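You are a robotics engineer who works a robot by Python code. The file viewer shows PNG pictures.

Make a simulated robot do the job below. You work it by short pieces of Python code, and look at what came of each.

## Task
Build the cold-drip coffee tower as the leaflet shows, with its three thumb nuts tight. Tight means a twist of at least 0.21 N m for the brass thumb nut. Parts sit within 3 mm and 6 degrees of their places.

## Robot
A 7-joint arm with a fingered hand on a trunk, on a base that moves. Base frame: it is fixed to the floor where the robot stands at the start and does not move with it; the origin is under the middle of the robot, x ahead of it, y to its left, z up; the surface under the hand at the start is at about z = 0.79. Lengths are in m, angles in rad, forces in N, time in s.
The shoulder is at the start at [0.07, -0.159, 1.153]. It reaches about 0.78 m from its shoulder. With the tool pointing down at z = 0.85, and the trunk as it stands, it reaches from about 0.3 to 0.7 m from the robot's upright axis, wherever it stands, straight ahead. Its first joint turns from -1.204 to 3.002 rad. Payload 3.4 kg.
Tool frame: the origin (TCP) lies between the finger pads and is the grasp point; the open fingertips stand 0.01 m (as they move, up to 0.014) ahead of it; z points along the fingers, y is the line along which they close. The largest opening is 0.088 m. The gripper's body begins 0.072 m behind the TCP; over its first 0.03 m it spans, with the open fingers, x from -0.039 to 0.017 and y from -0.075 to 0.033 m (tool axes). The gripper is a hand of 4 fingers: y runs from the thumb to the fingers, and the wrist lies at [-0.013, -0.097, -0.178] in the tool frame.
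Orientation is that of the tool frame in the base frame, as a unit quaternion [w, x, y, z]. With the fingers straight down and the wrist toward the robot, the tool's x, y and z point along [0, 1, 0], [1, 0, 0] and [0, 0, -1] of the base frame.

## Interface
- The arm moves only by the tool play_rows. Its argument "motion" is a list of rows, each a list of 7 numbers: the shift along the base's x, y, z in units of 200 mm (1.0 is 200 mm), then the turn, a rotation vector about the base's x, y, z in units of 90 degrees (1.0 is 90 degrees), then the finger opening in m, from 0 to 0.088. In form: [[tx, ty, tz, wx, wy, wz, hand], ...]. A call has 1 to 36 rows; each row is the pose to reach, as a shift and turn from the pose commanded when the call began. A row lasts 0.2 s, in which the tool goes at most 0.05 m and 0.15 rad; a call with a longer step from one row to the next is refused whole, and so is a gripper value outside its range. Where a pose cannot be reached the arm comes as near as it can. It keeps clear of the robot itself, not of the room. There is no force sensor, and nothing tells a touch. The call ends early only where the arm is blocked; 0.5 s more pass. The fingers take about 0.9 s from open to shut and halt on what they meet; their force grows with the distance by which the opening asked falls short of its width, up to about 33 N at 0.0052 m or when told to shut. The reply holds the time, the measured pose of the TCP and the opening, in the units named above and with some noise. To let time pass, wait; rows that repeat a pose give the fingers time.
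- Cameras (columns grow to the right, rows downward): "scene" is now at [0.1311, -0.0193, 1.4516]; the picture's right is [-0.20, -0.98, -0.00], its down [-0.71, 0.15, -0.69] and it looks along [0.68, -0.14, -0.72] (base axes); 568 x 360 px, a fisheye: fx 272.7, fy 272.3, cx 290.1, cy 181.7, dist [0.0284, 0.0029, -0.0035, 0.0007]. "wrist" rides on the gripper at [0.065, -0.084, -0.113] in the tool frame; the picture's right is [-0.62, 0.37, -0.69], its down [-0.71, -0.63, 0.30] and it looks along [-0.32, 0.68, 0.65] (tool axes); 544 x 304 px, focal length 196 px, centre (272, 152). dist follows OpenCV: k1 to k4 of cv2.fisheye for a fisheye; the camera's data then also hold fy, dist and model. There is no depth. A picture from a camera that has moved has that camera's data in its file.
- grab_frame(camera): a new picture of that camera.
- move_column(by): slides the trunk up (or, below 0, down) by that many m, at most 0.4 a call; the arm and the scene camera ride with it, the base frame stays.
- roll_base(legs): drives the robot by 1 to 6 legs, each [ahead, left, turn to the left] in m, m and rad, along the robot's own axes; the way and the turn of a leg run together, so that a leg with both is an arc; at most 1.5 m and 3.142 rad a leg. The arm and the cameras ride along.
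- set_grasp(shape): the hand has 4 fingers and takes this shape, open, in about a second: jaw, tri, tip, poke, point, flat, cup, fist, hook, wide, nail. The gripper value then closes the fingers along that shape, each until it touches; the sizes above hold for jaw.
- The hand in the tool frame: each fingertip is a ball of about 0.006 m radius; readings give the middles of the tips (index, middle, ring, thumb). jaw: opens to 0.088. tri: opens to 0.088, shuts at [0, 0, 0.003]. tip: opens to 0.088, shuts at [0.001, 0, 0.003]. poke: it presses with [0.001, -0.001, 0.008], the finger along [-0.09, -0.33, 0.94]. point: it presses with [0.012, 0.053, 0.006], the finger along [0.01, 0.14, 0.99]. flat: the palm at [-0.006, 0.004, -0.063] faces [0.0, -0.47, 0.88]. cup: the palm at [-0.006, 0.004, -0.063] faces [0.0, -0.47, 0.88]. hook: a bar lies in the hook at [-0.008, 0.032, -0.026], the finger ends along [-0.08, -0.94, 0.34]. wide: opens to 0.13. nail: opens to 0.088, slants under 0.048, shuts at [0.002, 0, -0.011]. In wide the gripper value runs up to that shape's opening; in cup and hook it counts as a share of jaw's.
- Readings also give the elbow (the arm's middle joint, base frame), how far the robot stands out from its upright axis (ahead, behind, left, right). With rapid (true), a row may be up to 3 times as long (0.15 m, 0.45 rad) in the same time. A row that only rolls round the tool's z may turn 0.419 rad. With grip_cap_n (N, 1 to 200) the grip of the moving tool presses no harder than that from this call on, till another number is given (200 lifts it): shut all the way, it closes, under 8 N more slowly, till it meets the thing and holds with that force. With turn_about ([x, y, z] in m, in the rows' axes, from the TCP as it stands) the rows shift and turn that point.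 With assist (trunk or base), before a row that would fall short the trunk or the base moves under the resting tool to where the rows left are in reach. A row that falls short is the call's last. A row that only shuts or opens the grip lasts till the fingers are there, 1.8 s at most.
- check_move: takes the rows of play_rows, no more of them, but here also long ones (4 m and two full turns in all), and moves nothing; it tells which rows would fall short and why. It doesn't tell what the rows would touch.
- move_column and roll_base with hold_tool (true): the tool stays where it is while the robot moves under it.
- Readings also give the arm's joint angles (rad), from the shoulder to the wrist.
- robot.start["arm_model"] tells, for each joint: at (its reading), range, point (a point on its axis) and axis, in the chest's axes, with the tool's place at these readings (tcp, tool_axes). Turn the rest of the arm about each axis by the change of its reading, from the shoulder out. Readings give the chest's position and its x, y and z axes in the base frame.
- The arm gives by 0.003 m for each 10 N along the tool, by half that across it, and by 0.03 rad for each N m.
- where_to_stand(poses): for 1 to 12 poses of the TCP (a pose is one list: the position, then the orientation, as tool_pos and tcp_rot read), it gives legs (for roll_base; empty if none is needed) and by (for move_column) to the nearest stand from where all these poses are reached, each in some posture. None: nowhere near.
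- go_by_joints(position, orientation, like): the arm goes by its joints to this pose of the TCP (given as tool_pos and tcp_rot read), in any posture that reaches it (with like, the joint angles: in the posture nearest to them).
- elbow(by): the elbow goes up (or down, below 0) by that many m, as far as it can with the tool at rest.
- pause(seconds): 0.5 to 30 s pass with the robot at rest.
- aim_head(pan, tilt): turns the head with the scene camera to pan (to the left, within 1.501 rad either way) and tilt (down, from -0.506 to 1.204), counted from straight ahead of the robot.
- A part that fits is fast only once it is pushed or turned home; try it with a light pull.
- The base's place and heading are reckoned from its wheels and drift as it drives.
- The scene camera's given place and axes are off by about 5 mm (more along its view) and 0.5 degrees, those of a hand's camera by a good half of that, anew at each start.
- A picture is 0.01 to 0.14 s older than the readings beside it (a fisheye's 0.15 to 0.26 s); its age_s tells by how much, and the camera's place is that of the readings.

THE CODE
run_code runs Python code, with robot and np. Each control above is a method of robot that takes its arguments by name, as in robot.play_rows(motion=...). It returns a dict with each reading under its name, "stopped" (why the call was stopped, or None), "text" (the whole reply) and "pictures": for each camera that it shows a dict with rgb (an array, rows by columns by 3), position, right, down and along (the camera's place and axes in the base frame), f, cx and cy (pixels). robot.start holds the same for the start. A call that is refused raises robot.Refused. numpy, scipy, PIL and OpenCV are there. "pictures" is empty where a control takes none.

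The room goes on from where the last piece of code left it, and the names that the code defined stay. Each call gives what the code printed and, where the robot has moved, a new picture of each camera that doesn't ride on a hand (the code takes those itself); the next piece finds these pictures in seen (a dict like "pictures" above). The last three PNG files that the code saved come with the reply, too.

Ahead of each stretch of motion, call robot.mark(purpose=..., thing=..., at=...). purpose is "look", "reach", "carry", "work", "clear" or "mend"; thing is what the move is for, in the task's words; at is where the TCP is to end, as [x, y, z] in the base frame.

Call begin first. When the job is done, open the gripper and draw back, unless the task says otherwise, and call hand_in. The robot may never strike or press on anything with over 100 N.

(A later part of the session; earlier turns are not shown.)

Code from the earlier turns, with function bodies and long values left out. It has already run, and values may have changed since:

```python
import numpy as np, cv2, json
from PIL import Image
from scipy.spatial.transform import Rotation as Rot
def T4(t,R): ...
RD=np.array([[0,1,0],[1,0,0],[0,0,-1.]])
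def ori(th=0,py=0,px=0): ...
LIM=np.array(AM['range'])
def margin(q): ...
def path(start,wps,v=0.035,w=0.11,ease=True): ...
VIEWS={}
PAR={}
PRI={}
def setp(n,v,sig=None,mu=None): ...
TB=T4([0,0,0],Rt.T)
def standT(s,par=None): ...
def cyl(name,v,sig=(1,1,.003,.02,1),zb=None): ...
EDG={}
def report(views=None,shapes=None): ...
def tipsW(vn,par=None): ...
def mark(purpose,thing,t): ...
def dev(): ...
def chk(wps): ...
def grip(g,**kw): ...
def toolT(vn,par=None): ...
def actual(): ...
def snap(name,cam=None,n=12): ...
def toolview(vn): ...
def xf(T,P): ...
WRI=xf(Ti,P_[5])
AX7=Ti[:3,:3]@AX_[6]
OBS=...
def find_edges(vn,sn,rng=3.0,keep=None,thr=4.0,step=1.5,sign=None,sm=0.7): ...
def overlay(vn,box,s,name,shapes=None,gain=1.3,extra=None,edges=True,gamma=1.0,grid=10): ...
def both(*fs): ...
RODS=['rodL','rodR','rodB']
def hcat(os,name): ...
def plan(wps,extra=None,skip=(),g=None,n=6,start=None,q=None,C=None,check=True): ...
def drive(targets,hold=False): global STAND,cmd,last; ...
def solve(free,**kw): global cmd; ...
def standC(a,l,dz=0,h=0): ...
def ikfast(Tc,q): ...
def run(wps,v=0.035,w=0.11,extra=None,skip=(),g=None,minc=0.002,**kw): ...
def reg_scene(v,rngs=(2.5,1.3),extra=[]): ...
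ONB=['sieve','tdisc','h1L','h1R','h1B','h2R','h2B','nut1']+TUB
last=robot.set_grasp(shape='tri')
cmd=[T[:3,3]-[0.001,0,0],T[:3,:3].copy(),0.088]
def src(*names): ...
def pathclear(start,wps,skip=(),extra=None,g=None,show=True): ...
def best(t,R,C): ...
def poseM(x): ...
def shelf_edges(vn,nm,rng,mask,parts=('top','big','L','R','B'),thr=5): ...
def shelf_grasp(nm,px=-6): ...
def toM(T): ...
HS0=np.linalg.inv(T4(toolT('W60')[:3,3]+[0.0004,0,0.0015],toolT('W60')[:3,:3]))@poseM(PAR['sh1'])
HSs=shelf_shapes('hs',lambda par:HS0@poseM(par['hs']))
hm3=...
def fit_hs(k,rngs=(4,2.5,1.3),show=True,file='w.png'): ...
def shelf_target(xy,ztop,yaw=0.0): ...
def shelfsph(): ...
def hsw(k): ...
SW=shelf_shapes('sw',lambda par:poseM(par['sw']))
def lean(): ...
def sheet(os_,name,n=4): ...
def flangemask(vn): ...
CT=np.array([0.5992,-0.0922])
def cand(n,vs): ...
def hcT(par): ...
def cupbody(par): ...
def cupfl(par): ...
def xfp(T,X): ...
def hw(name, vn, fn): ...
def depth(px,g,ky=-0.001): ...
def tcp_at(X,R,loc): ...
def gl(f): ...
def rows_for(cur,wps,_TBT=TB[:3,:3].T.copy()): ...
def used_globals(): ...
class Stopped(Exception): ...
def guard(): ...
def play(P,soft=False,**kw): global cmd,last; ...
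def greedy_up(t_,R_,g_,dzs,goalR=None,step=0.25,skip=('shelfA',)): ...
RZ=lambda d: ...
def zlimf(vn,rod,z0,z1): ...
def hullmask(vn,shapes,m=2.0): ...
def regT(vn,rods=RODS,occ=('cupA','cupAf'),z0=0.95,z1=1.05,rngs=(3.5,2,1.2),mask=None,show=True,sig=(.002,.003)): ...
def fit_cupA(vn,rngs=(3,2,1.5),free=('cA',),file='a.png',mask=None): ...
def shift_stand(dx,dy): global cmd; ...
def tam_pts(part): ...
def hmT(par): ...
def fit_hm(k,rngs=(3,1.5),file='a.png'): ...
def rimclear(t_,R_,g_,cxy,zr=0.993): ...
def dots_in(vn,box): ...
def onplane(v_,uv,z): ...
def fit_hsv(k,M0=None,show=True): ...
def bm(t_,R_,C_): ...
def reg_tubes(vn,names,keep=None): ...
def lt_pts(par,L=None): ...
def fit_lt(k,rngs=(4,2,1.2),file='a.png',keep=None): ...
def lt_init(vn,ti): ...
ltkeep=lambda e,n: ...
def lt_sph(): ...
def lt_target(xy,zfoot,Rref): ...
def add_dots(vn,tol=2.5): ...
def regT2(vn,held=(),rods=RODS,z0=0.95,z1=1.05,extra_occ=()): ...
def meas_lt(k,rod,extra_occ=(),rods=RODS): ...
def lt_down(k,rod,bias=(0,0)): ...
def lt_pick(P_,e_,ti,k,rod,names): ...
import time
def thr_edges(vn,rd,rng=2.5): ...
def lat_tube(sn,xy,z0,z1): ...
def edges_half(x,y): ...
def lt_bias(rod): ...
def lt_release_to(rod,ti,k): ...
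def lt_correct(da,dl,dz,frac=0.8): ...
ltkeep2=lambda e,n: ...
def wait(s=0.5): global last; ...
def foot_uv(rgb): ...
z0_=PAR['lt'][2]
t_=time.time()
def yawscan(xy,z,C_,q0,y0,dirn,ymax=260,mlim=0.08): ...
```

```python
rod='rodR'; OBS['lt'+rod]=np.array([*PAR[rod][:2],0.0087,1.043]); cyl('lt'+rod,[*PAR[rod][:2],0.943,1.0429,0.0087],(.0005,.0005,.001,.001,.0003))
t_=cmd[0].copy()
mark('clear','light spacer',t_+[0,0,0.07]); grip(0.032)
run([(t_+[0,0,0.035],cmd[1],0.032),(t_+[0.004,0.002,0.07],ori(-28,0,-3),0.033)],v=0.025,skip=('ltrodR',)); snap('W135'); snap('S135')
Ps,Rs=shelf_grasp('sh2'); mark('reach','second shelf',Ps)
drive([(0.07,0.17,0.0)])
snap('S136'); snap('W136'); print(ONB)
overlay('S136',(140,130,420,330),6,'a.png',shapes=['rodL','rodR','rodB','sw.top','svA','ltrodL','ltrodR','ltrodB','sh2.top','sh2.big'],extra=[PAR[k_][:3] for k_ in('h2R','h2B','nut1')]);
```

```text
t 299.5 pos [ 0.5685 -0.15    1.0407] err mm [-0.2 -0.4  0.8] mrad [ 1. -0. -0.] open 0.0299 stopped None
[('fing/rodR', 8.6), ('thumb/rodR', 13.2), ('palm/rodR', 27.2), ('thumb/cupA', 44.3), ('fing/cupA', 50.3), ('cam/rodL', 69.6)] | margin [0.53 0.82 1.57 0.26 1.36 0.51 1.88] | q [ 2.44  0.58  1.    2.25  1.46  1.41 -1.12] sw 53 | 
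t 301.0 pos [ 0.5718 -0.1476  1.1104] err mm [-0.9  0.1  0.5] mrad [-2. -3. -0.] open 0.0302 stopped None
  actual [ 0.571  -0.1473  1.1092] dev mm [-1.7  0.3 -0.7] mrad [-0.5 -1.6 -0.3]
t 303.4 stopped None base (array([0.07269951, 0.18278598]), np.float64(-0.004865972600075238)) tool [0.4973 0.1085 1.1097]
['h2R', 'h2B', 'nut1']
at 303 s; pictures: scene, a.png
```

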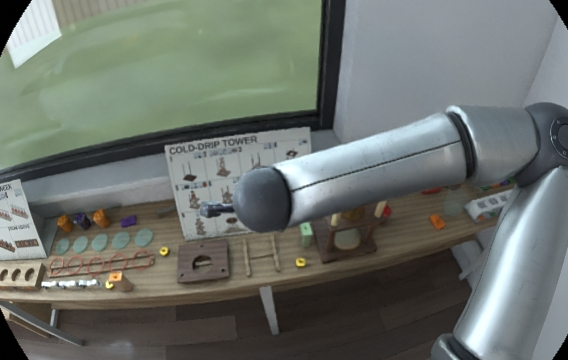

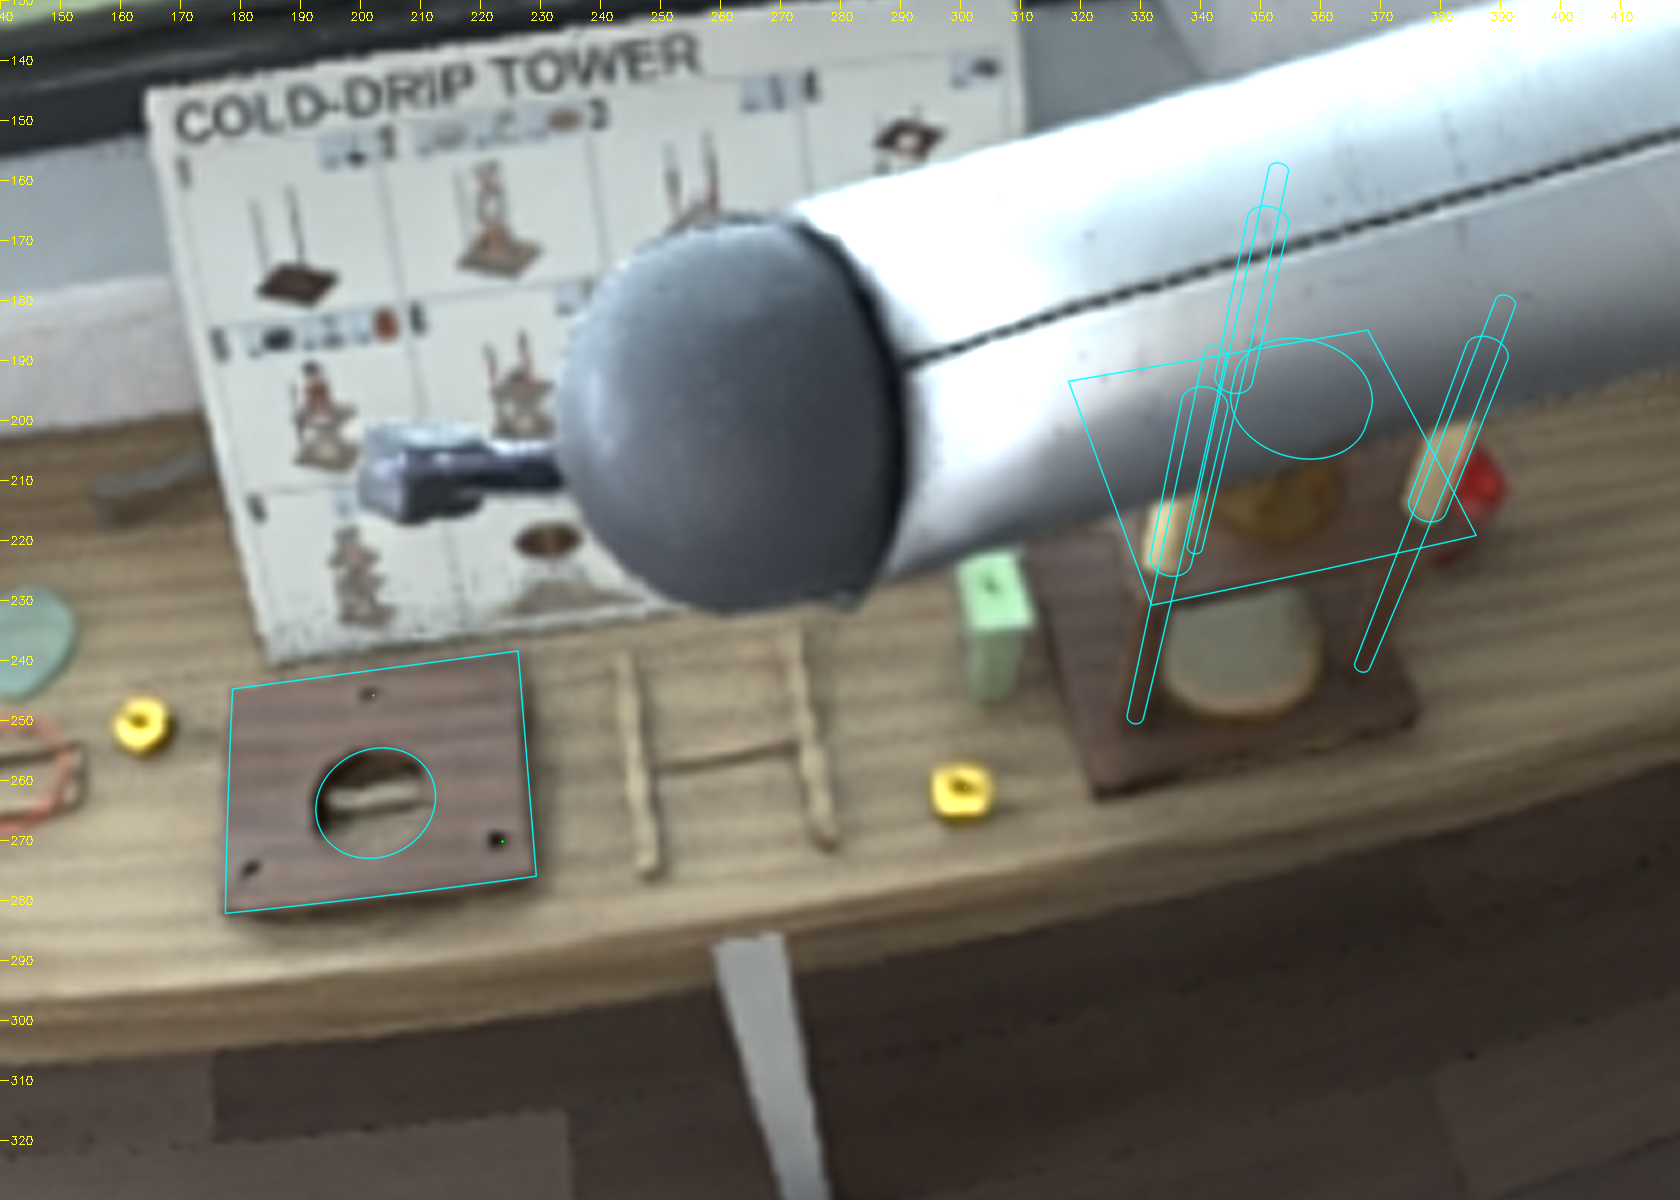

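```python
LTS=['ltrodL','ltrodR','ltrodB']
def tower_edges(vn,rng,occ=(),mask=None,tubes=LTS):
    mask=mask or hm3; occ=list(occ)
    for t_ in tubes: find_edges(vn,t_,rng,sign=(-1,-0.8,-0.3),thr=6,keep=both(mask,hullmask(vn,occ+[o_ for o_ in LTS if o_!=t_]+['up'+t_[2:]],1.5)) )
    find_edges(vn,'sw.box',rng,keep=both(mask,hullmask(vn,occ+LTS+['cupA','cupAf','svA'])),thr=4,step=2.0)
    return add_dots(vn,rng+0.3)
for rng in (3,2,1.2):
    tower_edges('W136',rng); shelf_edges('W136','sh2',rng,hm3,parts=('big','L','R','B'))
    for q_ in list(EDG):
        if q_[0]=='W136' and not len(EDG[q_][0]): EDG.pop(q_)
    reg_scene('S136',rngs=(rng,),extra=['W136'])
report(views=['W136']); print(PAR['st7'])
overlay('W136',(0,40,400,304),4,'a.png',shapes=LTS+['sw.box','svA','sh2.top','sh2.big']);
wr=[(np.array([0.52,0.22,1.02]),ori(-12,0,-3),0.033),(Ps+[-0.003,-0.003,0.10],ori(-1,0,-5),0.033),(Ps+[0,0,0.04],Rs,0.033)]
pathclear(cmd,wr); plan(wr)
```

```text
('S136', 'h2R') 2 [-0.6 -0.1]; ('S136', 'h2B') 2 [-0.3 -0.2]; ('S136', 'nut1') 2 [-0.2  0.3]; 
('S136', 'h2R') 2 [-0.5 -0. ]; ('S136', 'h2B') 2 [-0.3 -0.2]; ('S136', 'nut1') 2 [-0.1  0.3]; 
st7 [-0.0085 -0.0021 -0.0091] sd [0.3 0.1 0.8]
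cost 72 n 104
('S136', 'h2R') 2 [-0.5 -0. ]; ('S136', 'h2B') 2 [-0.3 -0.2]; ('S136', 'nut1') 2 [-0.1  0.3]; 
('W136', 'ltrodL') 15 mean 0.37 mad 0.37; ('W136', 'sw.box') 30 mean 0.18 mad 0.45; ('W136', 'sh2.big') 13 mean 0.05 mad 0.17; ('W136', 'sh2.R') 27 mean 0.05 mad 0.16; ('W136', 'sh2.B') 10 mean 0.23 mad 0.41; 
[-0.00846534 -0.00210141 -0.00906081]
[('fing/rodL', 131), ('fing/rodL', 136), ('fing/rodL', 143), ('fing/rodL', 149), ('fing/rodL', 157), ('fing/rodL', 165), ('palm/rodL', 172), ('palm/rodL', 178), ('palm/rodL', 184), ('palm/rodL', 190), ('palm/rodL', 197), ('palm/rodL', 204), ('fing/shelf2', 205), ('fing/shelf2', 196), ('fing/shelf2', 188), ('fing/shelf2', 180), ('fing/shelf2', 173), ('fing/shelf2', 167), ('fing/shelf2', 160), ('thumb/shelf2', 153), ('thumb/shelf2', 145), ('thumb/shelf2', 137), ('thumb/shelf2', 128), ('thumb/shelf2', 119), ('thumb/shelf2', 109), ('thumb/shelf2', 98), ('thumb/shelf2', 86), ('thumb/shelf2', 75), ('thumb/shelf2', 63), ('thumb/shelf2', 51), ('thumb/shelf2', 39), ('thumb/shelf2', 28)]
[('thumb/shelf2', 28.1), ('fing/shelf2', 30.6), ('thumb/table', 45.3), ('fing/table', 50.1), ('palm/shelf2', 90.7), ('palm/table', 110.2)] | margin [0.53 0.15 1.56 0.26 1.4  0.61 1.9 ] | q [ 1.66 -0.25  0.8   1.44  0.9   1.03 -1.  ] sw 50 | every row is in reach
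at 303 s; pictures: scene, a.png
```

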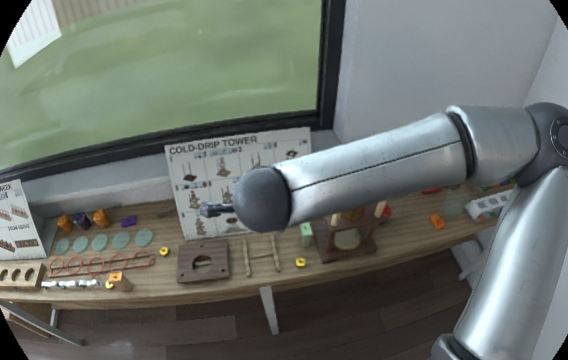

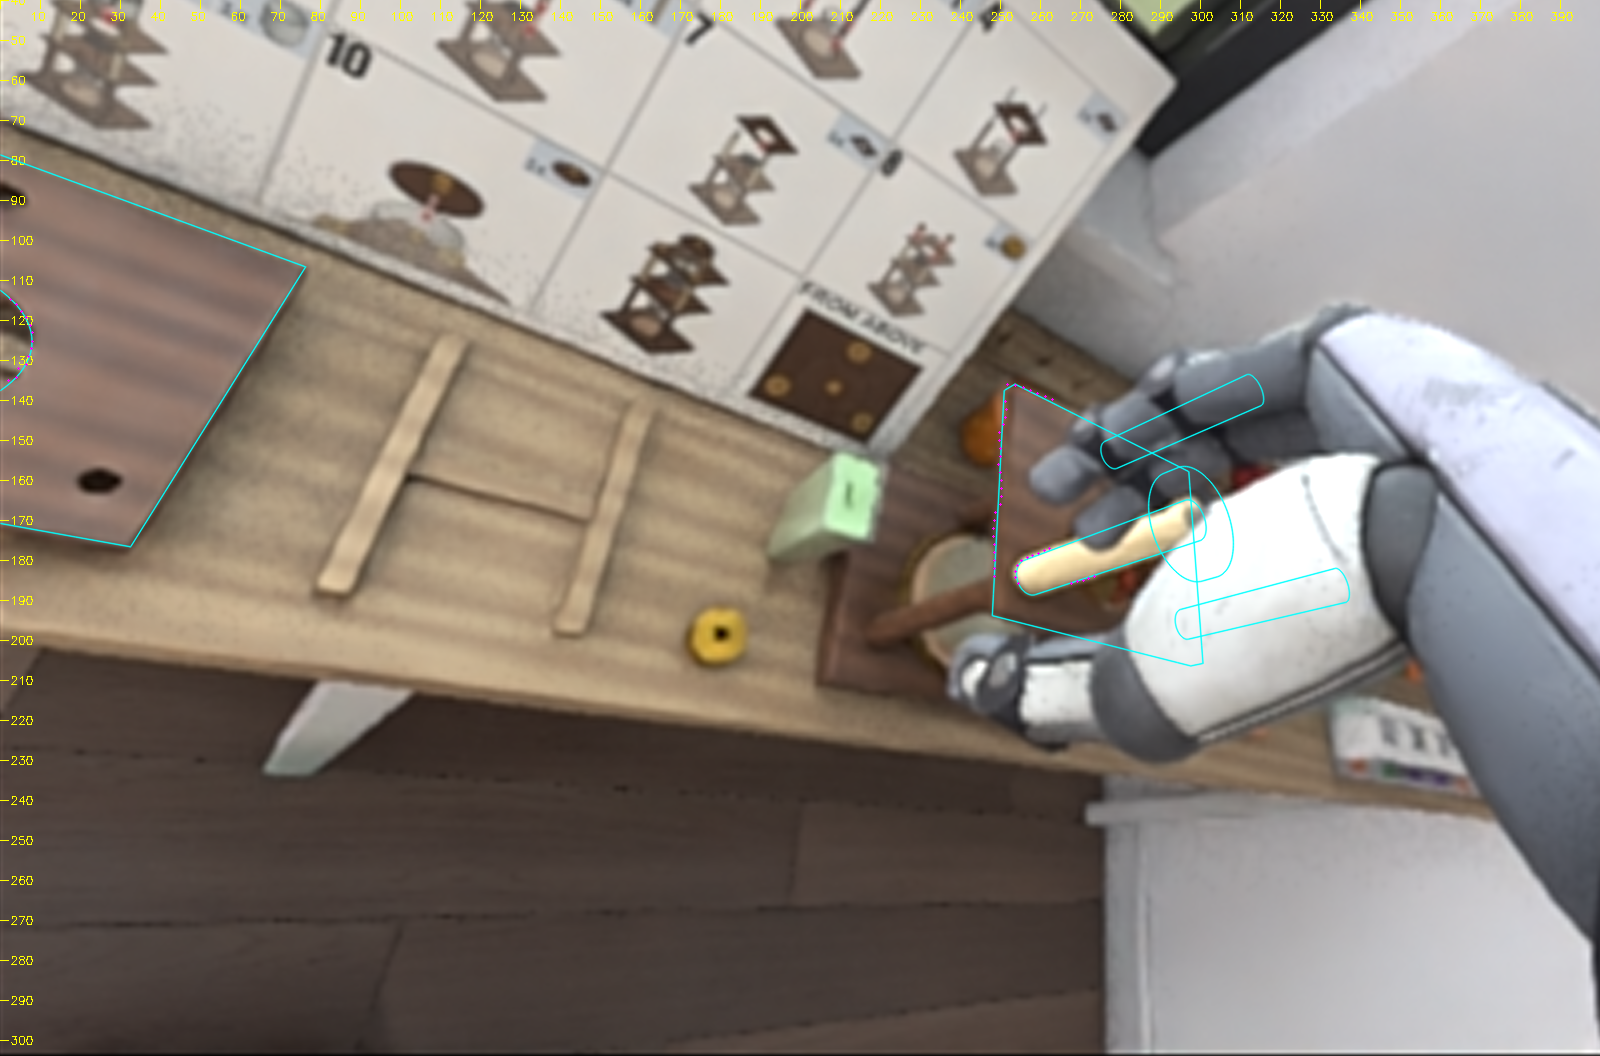

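```python
print(chk(wr+[(Ps,Rs,0.033)]))
run(wr); snap('W137'); snap('S137')
setp('n_W137',[0]*6,[.002]*3+[.002]*3)
for rng in (4,2.5,1.2):
    shelf_edges('W137','sh2',rng,hm3)
    for q_ in list(EDG):
        if q_[0]=='W137' and not len(EDG[q_][0]): EDG.pop(q_)
    solve(['n_W137'],views=['W137'],show=False)
report(views=['W137']); e_=toolT('W137')[:3,3]-cmd[0]; print((PAR['n_W137']*1000).round(1),'tool-cmd',(e_*1000).round(1),Rot.from_matrix(toolT('W137')[:3,:3]@cmd[1].T).as_rotvec().round(4))
overlay('W137',(60,40,360,290),6,'a.png',shapes=['sh2.top','sh2.big','sh2.L','sh2.R','sh2.B']);
```

```text
every row is in reach
[('thumb/shelf2', 28.1), ('fing/shelf2', 30.6), ('thumb/table', 45.3), ('fing/table', 50.1), ('palm/shelf2', 90.7), ('palm/table', 110.2)] | margin [0.53 0.15 1.56 0.26 1.4  0.61 1.9 ] | q [ 1.66 -0.25  0.8   1.44  0.9   1.03 -1.  ] sw 50 | 
t 306.2 pos [0.5563 0.3337 0.8462] err mm [ 1.4 -0.8 -0.5] mrad [-0.  2. -1.] open 0.0302 stopped None
  actual [0.5562 0.3336 0.8458] dev mm [ 1.3 -0.9 -0.9] mrad [ 0.1  1.5 -1.1]
('W137', 'sh2.top') 170 mean 0.01 mad 0.16; ('W137', 'sh2.big') 42 mean 0.02 mad 0.20; ('W137', 'sh2.L') 31 mean 0.17 mad 0.18; ('W137', 'sh2.R') 11 mean 0.12 mad 0.37; ('W137', 'sh2.B') 13 mean -0.19 mad 0.19; 
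[-1.   1.2 -0.5  3.3  0.  -4.5] tool-cmd [ 0.3 -0.7 -1.5] [-0.0023  0.001   0.0039]
at 306 s; pictures: scene, a.png
```

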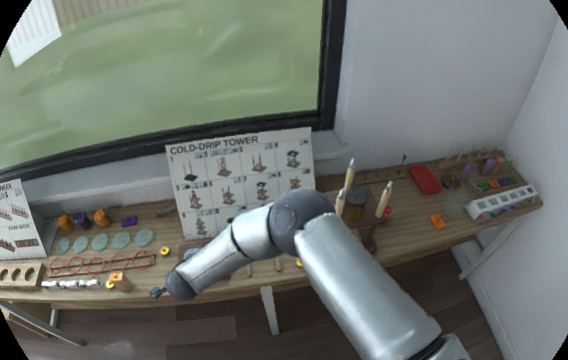

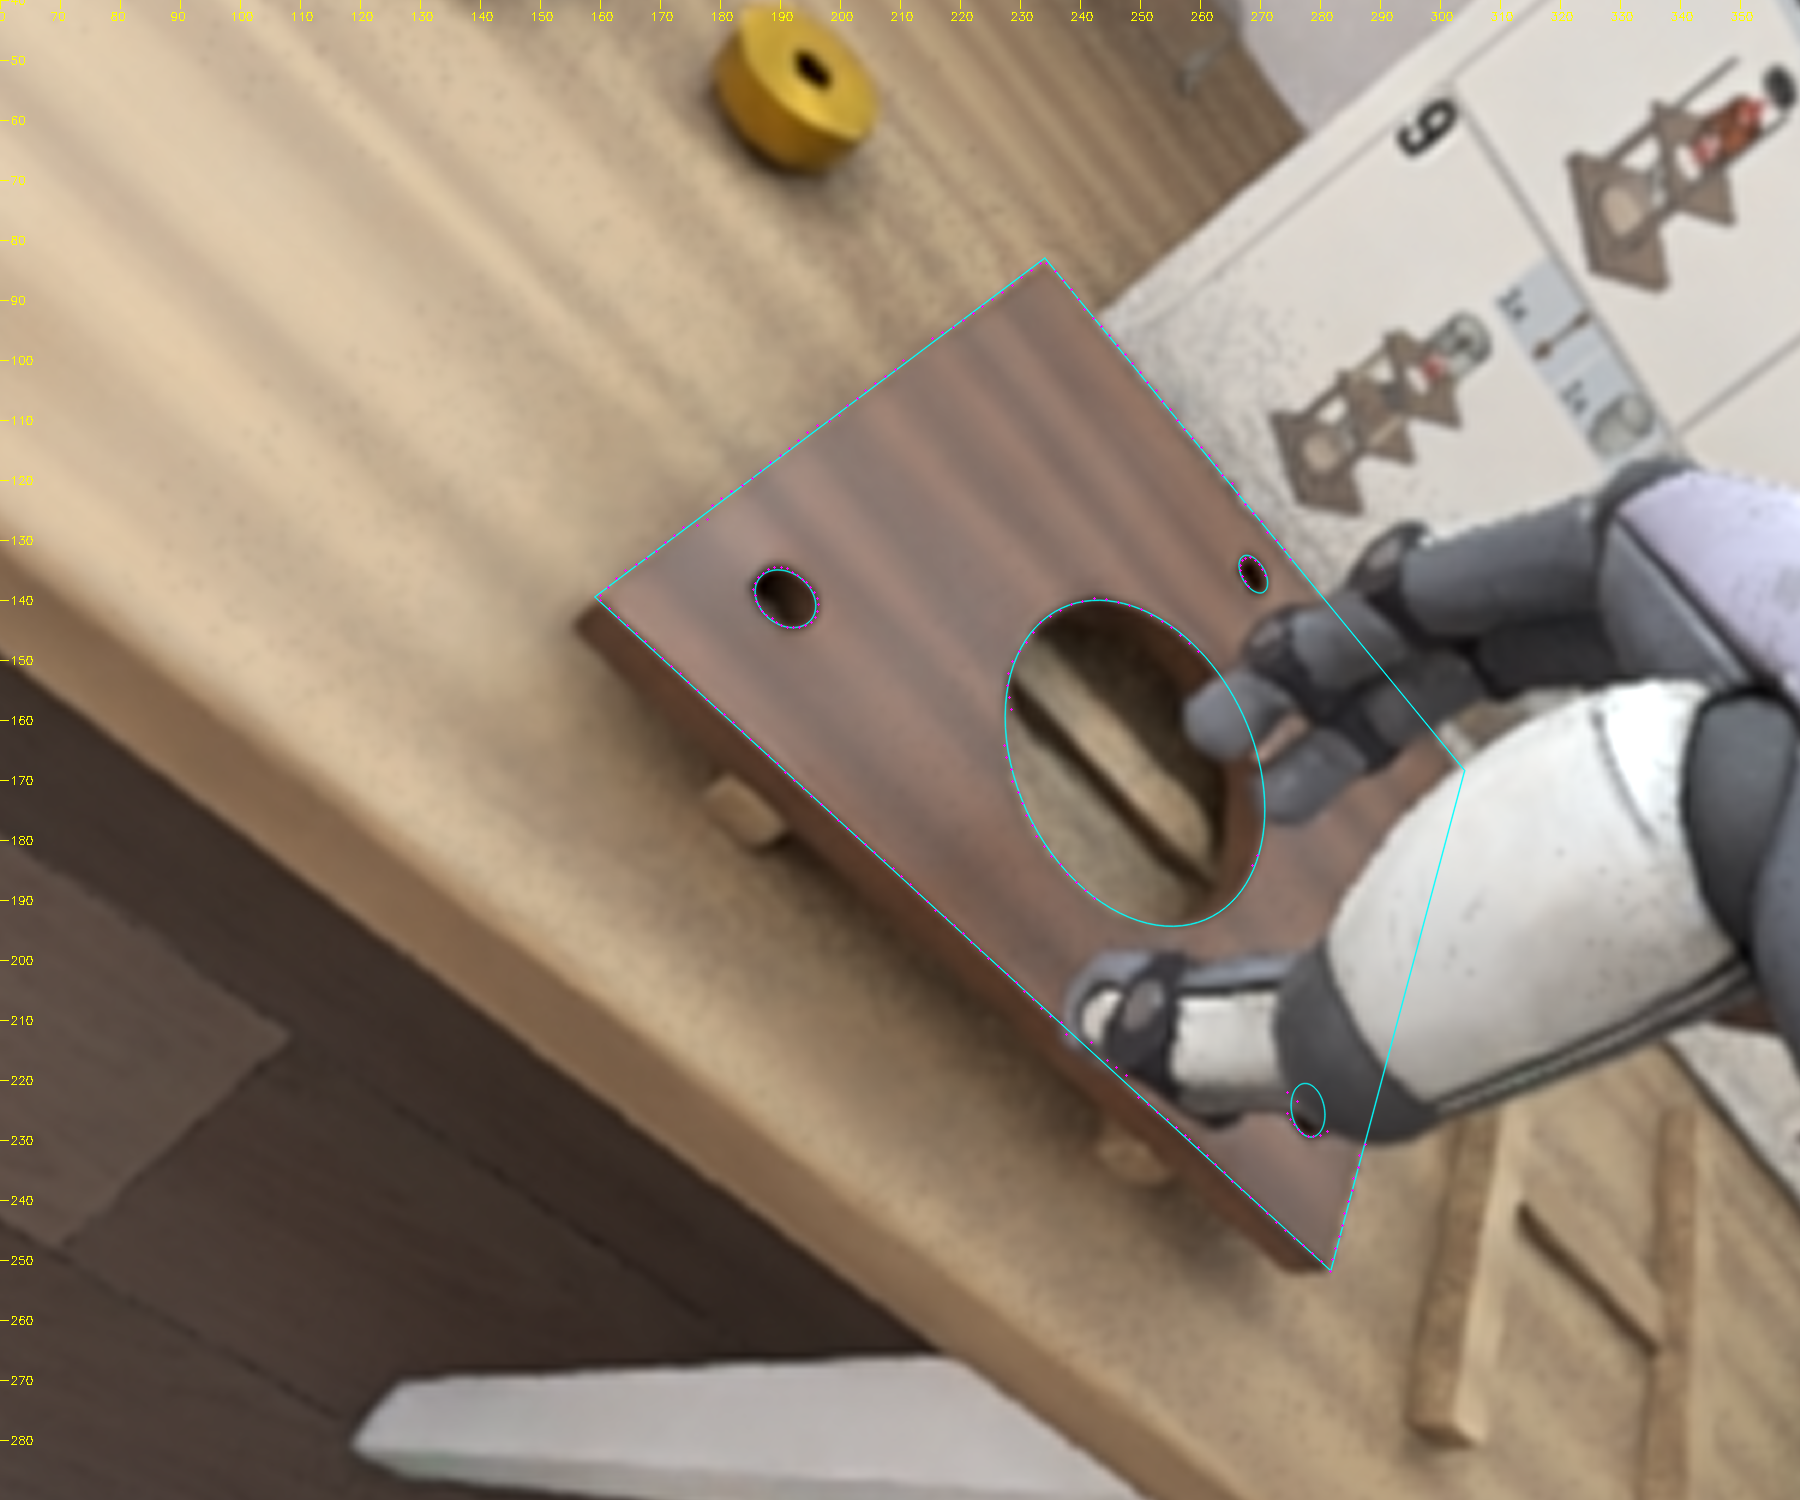

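```python
Pg=Ps-np.r_[e_[:2],e_[2]*0.4]+[0,0,-0.0005]
run([(Pg+[0,0,0.012],Rs,0.036),(Pg,Rs,0.036)],v=0.014,skip=('shelf2',)); snap('W138')
setp('n_W138',PAR['n_W137'],[.002]*3+[.002]*3,mu=[0]*6)
for rng in (3,2,1.2):
    shelf_edges('W138','sh2',rng,hm3)
    for q_ in list(EDG):
        if q_[0]=='W138' and not len(EDG[q_][0]): EDG.pop(q_)
    solve(['n_W138'],views=['W138'],show=False)
report(views=['W138']); print('tool-Ps',((toolT('W138')[:3,3]-Ps)*1000).round(1)); print('tips in shelf',(xf(np.linalg.inv(poseM(PAR['sh2'])),tipsW('W138'))*1000).round(1)[[0,1,3]].tolist())
print('shelf1 then',(xf(np.linalg.inv(poseM(PAR['sh1'])),tipsW('W60'))*1000).round(1)[[0,1,3]].tolist())
overlay('W138',(150,50,350,270),6,'a.png',shapes=['sh2.top','sh2.big','sh2.L','sh2.R','sh2.B']);
```

```text
[('thumb/table', 5.3), ('fing/table', 10.3), ('palm/table', 70.3), ('wrist/table', 96.9), ('fing/leaflet', 97.1), ('fing/nut2', 117.6)] | margin [1.34 0.14 1.73 1.07 1.99 0.95 1.98] | q [ 1.53 -0.26  0.78  1.34  0.82  1.03 -1.  ] sw 54 | 
t 307.5 pos [0.5554 0.3349 0.8068] err mm [ 0.8 -0.3  0. ] mrad [-3.  1. -1.] open 0.033 stopped None
  actual [0.555  0.3364 0.8067] dev mm [ 0.4  1.2 -0.1] mrad [-1.2  2.4  0.2]
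('W138', 'sh2.top') 154 mean -0.18 mad 0.21; ('W138', 'sh2.big') 20 mean -0.06 mad 0.11; ('W138', 'sh2.L') 34 mean 0.16 mad 0.16; ('W138', 'sh2.R') 7 mean 0.45 mad 0.45; ('W138', 'sh2.B') 10 mean -0.15 mad 0.16; 
tool-Ps [ 0.8  1.5 -1.8]
tips in shelf [[-14.8, 8.6, -5.2], [-15.4, -5.8, -5.9], [-62.0, 0.9, -9.7]]
shelf1 then [[-18.4, 6.3, -5.1], [-17.6, -8.1, -4.5], [-62.3, -0.3, -8.1]]
at 307 s; pictures: scene, a.png
```

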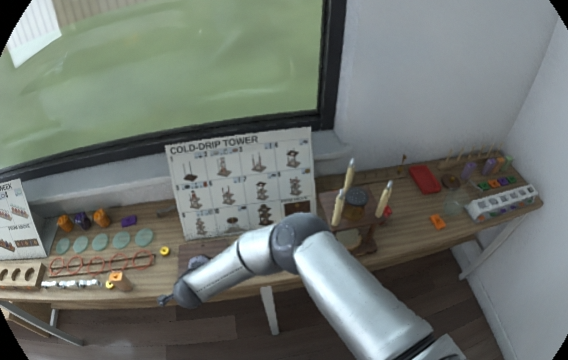

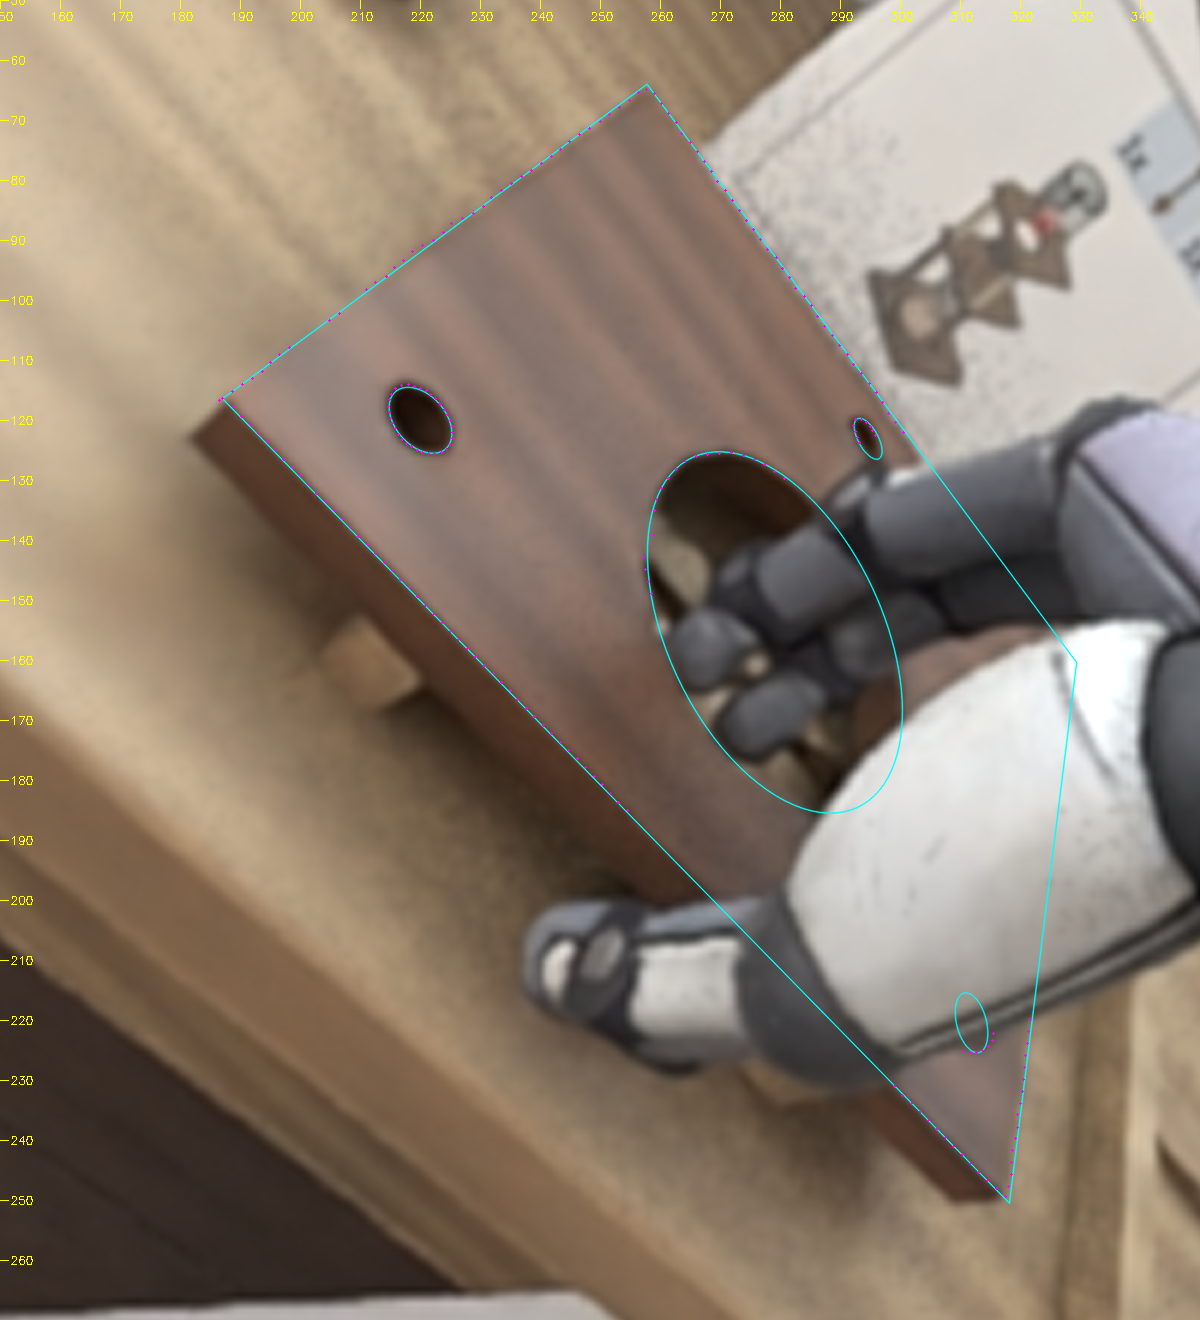

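```python
t_=cmd[0]+[-0.0008,-0.0013,0.0012]
play([(t_,Rs,0.030),(t_,Rs,0.0)],grip_cap_n=22); dev(); snap('W139'); print(last['fingertips'])
HS1=HS0.copy()
toolview('W139'); setp('hs',toM(np.linalg.inv(HS0)@np.linalg.inv(toolT('W139'))@poseM(PAR['sh2'])),[.003]*3+[.05]*3); PRI['hs'][0][:]=0
M_=fit_hs(139,file=None); print('tips',(xf(np.linalg.inv(M_),tipsW('W139'))*1000).round(1)[[0,1,3]].tolist())
OBS.pop('shelf2'); ONB[:]=['nut1']
mark('carry','second shelf',[0.559,-0.092,1.05])
run([(cmd[0]+[0,0,0.03],Rs,0.0)],v=0.012,g=0.017); snap('W140'); toolview('W140'); print(last['fingertips'])
M_=fit_hs(140,file='a.png'); print('tips',(xf(np.linalg.inv(M_),tipsW('W140'))*1000).round(1)[[0,1,3]].tolist())
```

```text
t 309.9 pos [0.554  0.3352 0.8081] err mm [0.2 1.2 0.1] mrad [-3.  1. -1.] open 0.0149 stopped None
  actual [0.5538 0.3351 0.8078] dev mm [ 0.1  1.1 -0.2] mrad [-1.4  1.4 -0.9]
[[0.0058, 0.0135, 0.0031], [-0.0095, 0.0123, 0.0026], [-0.0206, -0.005, -0.0542], [-0.0007, -0.0145, 0.002]]
hs [ 0.0005 -0.0023  0.0004  0.0038  0.0123 -0.0521] sd [0.3 0.1 0.2 3.2 2.5 2.6]
cost 25 n 222
('T139', 'hs.top') 158 mean -0.07 mad 0.14; ('T139', 'hs.big') 21 mean -0.01 mad 0.13; ('T139', 'hs.L') 33 mean 0.02 mad 0.09; ('T139', 'hs.B') 4 mean -0.10 mad 0.13; 
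shelf at [0.594  0.3316 0.8107] rot deg [ 0.14  0.39 -3.6 ]
tips [[-26.9, 7.4, -4.8], [-27.3, -7.9, -4.4], [-54.4, -0.5, -6.8]]
[('thumb/table', 13.0), ('fing/table', 16.0), ('palm/table', 77.0), ('wrist/table', 103.6), ('fing/leaflet', 107.8), ('fing/nut2', 122.7)] | margin [1.4  0.19 1.68 1.08 2.06 0.91 1.94] | q [ 1.57 -0.18  0.89  1.44  0.8   1.1  -1.06] sw 59 | 
t 311.0 pos [0.5542 0.3328 0.8393] err mm [ 0.4 -1.1  1.3] mrad [-3.  1. -1.] open 0.0147 stopped None
  actual [0.5542 0.3328 0.8387] dev mm [ 0.4 -1.1  0.7] mrad [-1.8  1.2 -0.6]
[[0.0058, 0.0135, 0.0031], [-0.0093, 0.0134, 0.0032], [-0.0219, -0.0037, -0.0557], [-0.0007, -0.0145, 0.002]]
hs [ 0.0011 -0.0021 -0.0004 -0.0116  0.027  -0.0441] sd [0.3 0.1 0.2 3.1 2.4 2.6]
cost 24 n 221
('T140', 'hs.top') 156 mean -0.04 mad 0.15; ('T140', 'hs.big') 22 mean -0.01 mad 0.16; ('T140', 'hs.L') 32 mean 0.09 mad 0.09; ('T140', 'hs.B') 5 mean 0.01 mad 0.08; 
shelf at [0.5949 0.3296 0.8408] rot deg [-0.77  1.23 -3.12]
tips [[-27.3, 7.5, -4.3], [-26.8, -7.6, -4.6], [-54.9, -0.2, -6.8]]
at 311 s; pictures: scene, a.png
```

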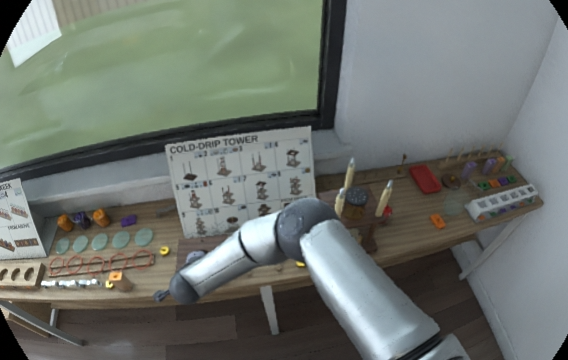

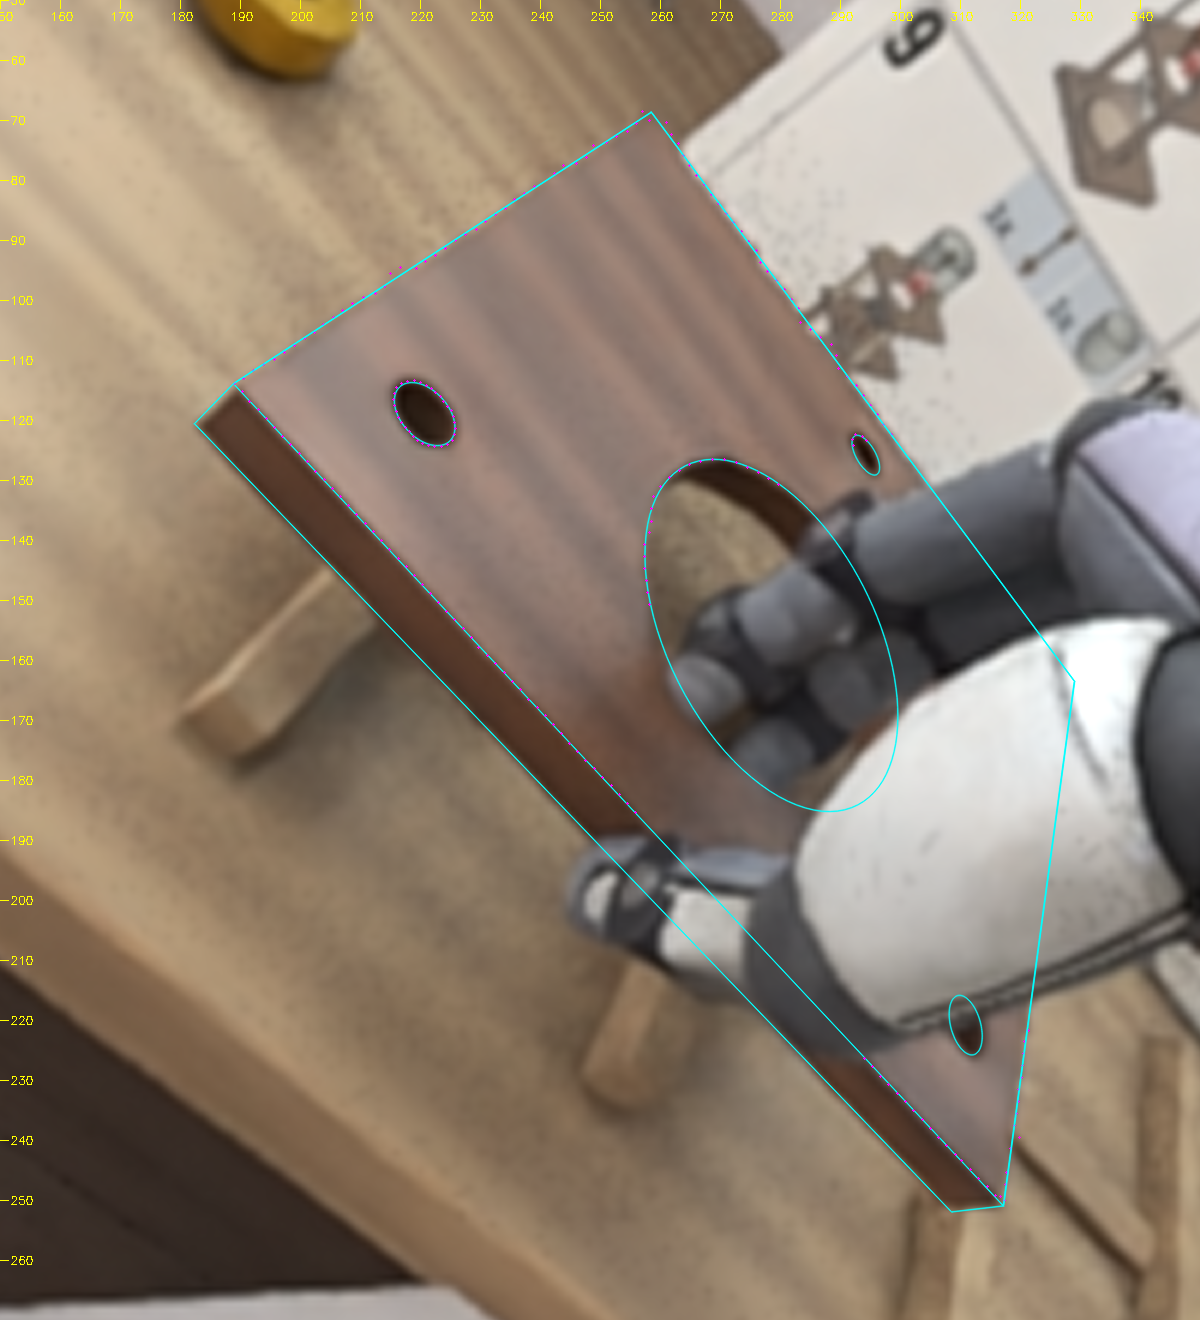

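View /workdir/runs/start0/l2.png

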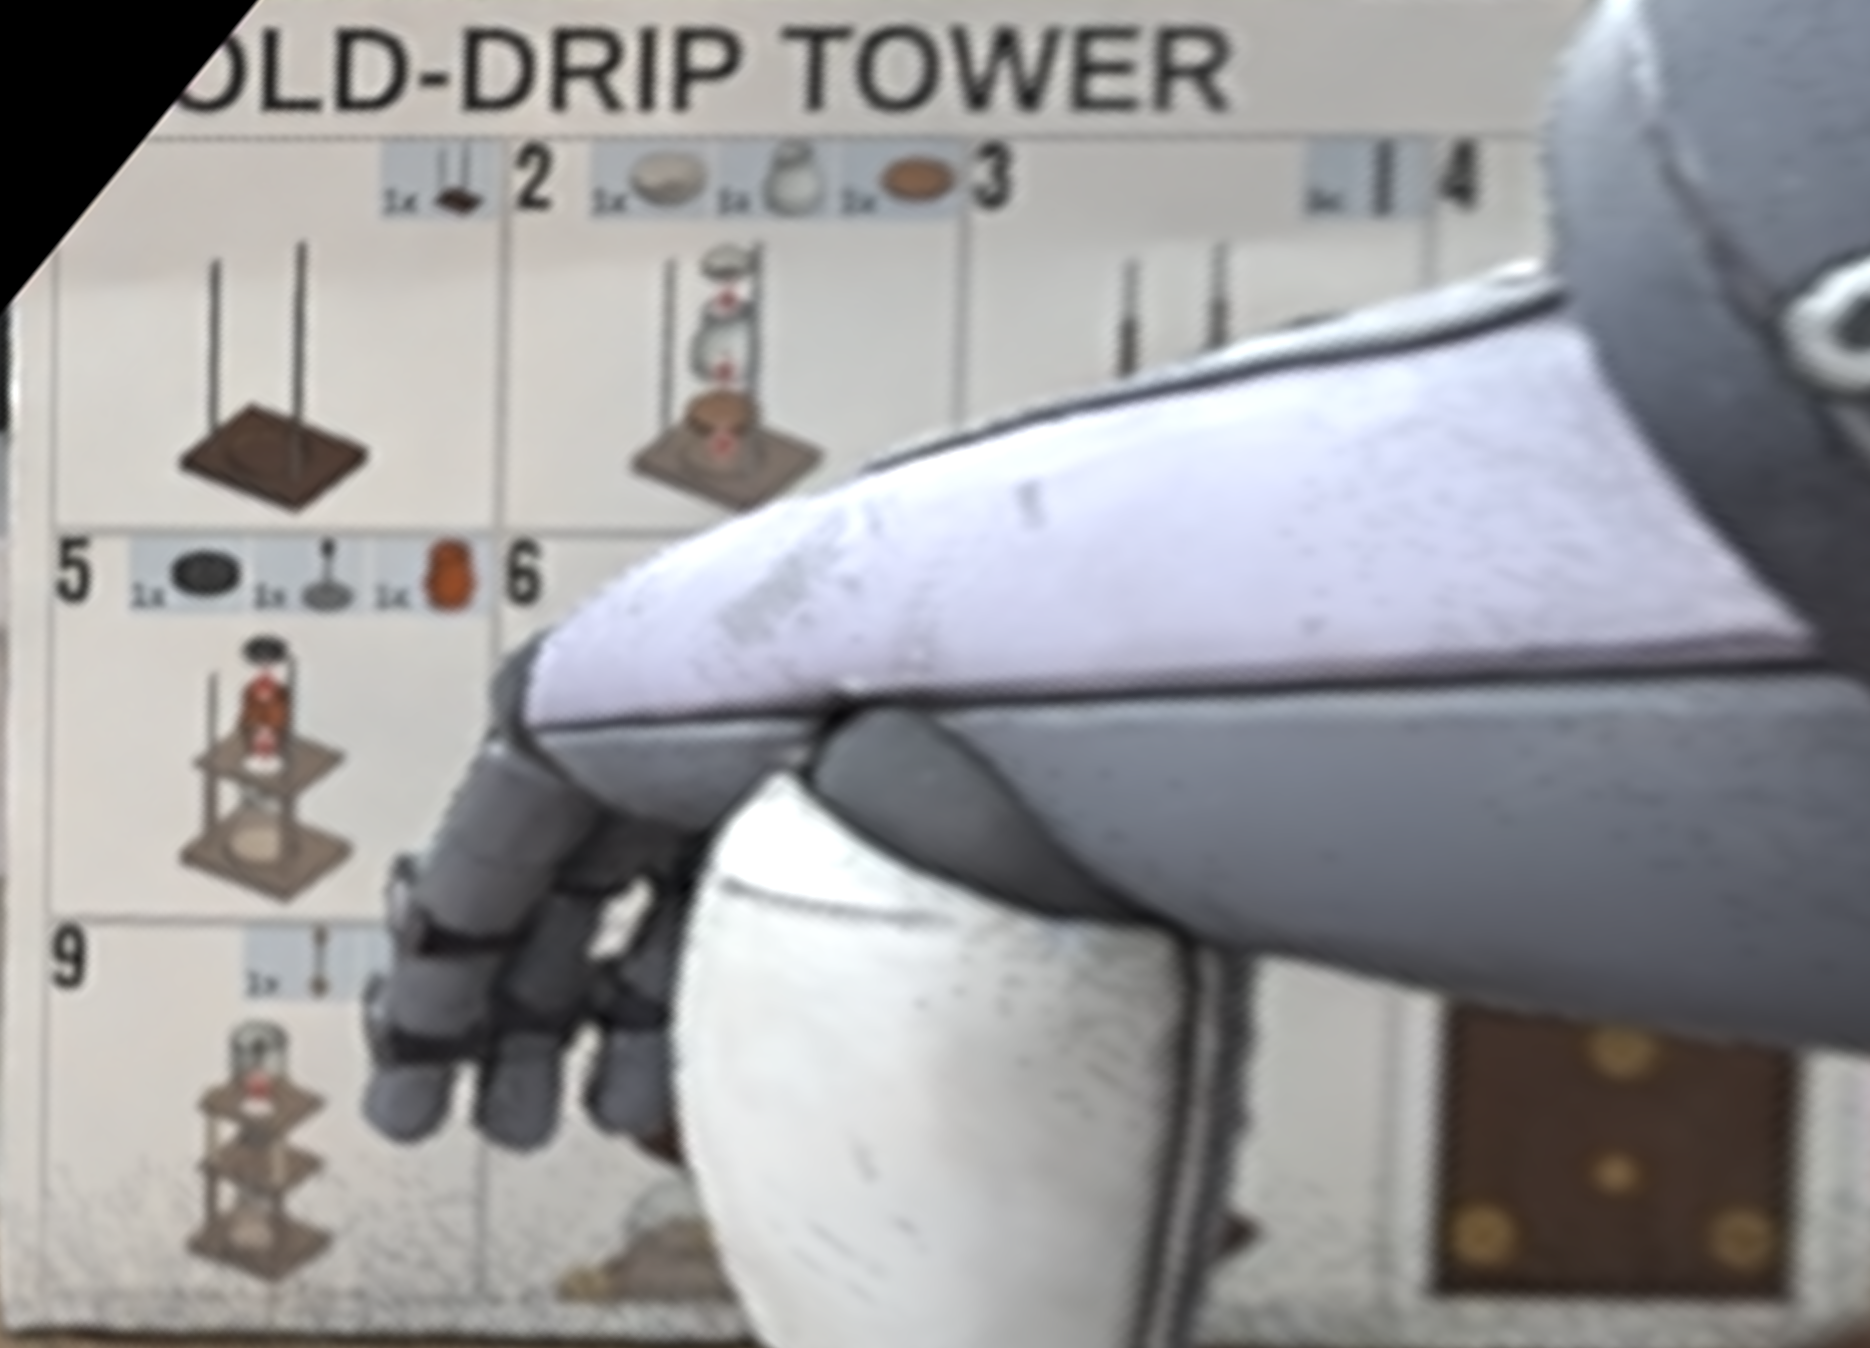

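```python
t_,R_=shelf_target(CT,1.0712+0.009+0.008)
print(t_,np.degrees(Rot.from_matrix(R_@RD.T).as_rotvec()))
wp_=[(np.array([0.548,0.30,0.93]),cmd[1],0.0),(np.array([0.552,0.17,1.07]),R_,0.0),(t_+[0,0.07,0.022],R_,0.0),(t_+[0,0.01,0.012],R_,0.0),(t_,R_,0.0)]
plan(wp_,extra=shelfsph(),g=0.015,n=10)
pathclear(cmd,wp_,extra=shelfsph(),g=0.015)
for k_ in ('leaflet','green','board','car','shelfA','cupA','spB','nut1'): print(k_,OBS[k_])
print(last['text'])
```

```text
[ 0.55836709 -0.09111264  1.08524175] [ 0.79175874 -7.1613015   2.35549255]
[('held/rodR', 7.7), ('held/rodB', 7.7), ('held/rodL', 7.7), ('fing/rodL', 27.2), ('thumb/rodL', 30.6), ('held/ltrodB', 36.2), ('held/ltrodL', 36.2), ('held/ltrodR', 36.2), ('held/leaflet', 39.7), ('thumb/table', 42.9)] | margin [0.48 0.22 1.53 0.29 1.6  0.83 0.56] | q [ 2.48  1.46  0.77  2.11  1.25  0.97 -2.44] sw 88 | every row is in reach
[('held/leaflet', 40), ('held/leaflet', 54), ('held/leaflet', 67), ('held/leaflet', 80), ('held/leaflet', 91), ('held/leaflet', 102), ('held/leaflet', 113), ('held/leaflet', 124), ('held/leaflet', 134), ('held/leaflet', 143), ('held/leaflet', 152), ('held/ltrodL', 140), ('held/ltrodL', 121), ('held/rodL', 101), ('held/rodL', 79), ('held/rodL', 58), ('held/rodL', 38), ('held/rodL', 26), ('held/rodL', 26), ('held/rodL', 29), ('fing/rodL', 29), ('fing/rodL', 28), ('held/rodL', 25), ('held/rodL', 17)]
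leaflet ('wedge',)
green (0.622, 0.025, 0.027, 0.867)
board (0.535, 0.68, -0.178, -0.007, 0.78, 0.816)
car (0.5986, -0.092, 0.03, 0.905)
shelfA (0.549, 0.674, -0.1675, -0.017, 0.934, 0.943)
cupA [ 0.5985 -0.0917  0.029   1.003 ]
spB (np.float64(0.659), np.float64(-0.0922), 0.0085, 0.937)
nut1 (0.5539, 0.0555, 0.0145, 0.802)
time: 311.0
tool_pos: [0.6364, 0.138, 0.8393]
tcp_rot: [0.043, 0.813, 0.581, 0.029]
opening: 0.0147
shape: tri
fingertips: [[0.0058, 0.0135, 0.0031], [-0.0093, 0.0134, 0.0032], [-0.0219, -0.0037, -0.0557], [-0.0007, -0.0145, 0.002]]
joint angles: [1.573, -0.19, 0.885, 1.433, 0.815, 1.103, -1.063]
elbow: [0.4241, -0.0457, 1.1863]
joints allow a turn about the tool's z of: [0.698, -2.443]
trunk travel left (down, up): [-0.83, 0.01]
robot x, y, heading: [0.1313, 0.1467, -0.326]
stands out: [0.525, 0.253, 0.265, 0.261]
chest position: [0.1303, 0.1448, 1.2051]
chest axes: [[0.9467, -0.3222, -0.0009], [0.3222, 0.9467, 0.0002], [0.0008, -0.0004, 1.0]]
head pan, tilt: [-0.206, 0.808]
at 311 s; pictures: scene
```

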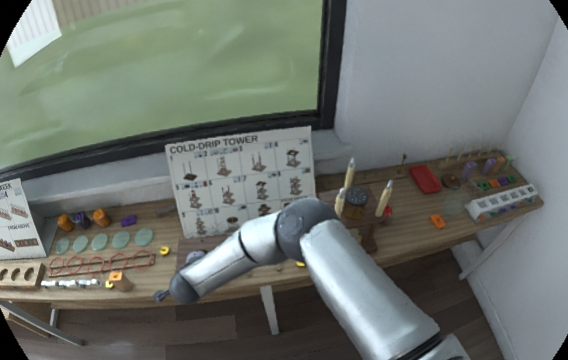

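```python
mark('carry','second shelf',t_)
P_=path(cmd,wp_,0.03,0.09); P_+= [P_[-1]]*3
play(P_); dev(); print(last['fingertips'],lean())
snap('W141'); snap('S141'); toolview('W141')
M_=fit_hs(141,file='w.png'); print(PAR['hs'].round(4))
Image.fromarray(VIEWS['W141']['rgb'].astype(np.uint8)).resize((1632,912),Image.BICUBIC).save('a.png')
```

```text
t 316.5 pos [ 0.5603 -0.0912  1.0879] err mm [ 1.9 -0.1  2.7] mrad [-1.  5. -7.] open 0.0147 stopped None
  actual [ 0.5608 -0.0917  1.0866] dev mm [ 2.4 -0.6  1.3] mrad [-0.8  4.  -6.4]
[[0.0058, 0.0135, 0.0031], [-0.0081, 0.0131, 0.0033], [-0.0219, -0.0037, -0.0557], [-0.0007, -0.0145, 0.002]] [-0.2 -1.7]
hs [ 0.0015 -0.0021 -0.0004 -0.0317  0.0284 -0.039 ] sd [0.3 0.1 0.3 3.1 2.4 2.5]
cost 31 n 219
('T141', 'hs.top') 154 mean -0.03 mad 0.16; ('T141', 'hs.big') 21 mean -0.05 mad 0.16; ('T141', 'hs.L') 32 mean 0.14 mad 0.14; ('T141', 'hs.B') 6 mean -0.09 mad 0.15; 
shelf at [ 0.6021 -0.093   1.0894] rot deg [-1.2   0.28 -0.09]
[ 0.0015 -0.0021 -0.0004 -0.0317  0.0284 -0.039 ]
at 316 s; pictures: scene, w.png, a.png
```

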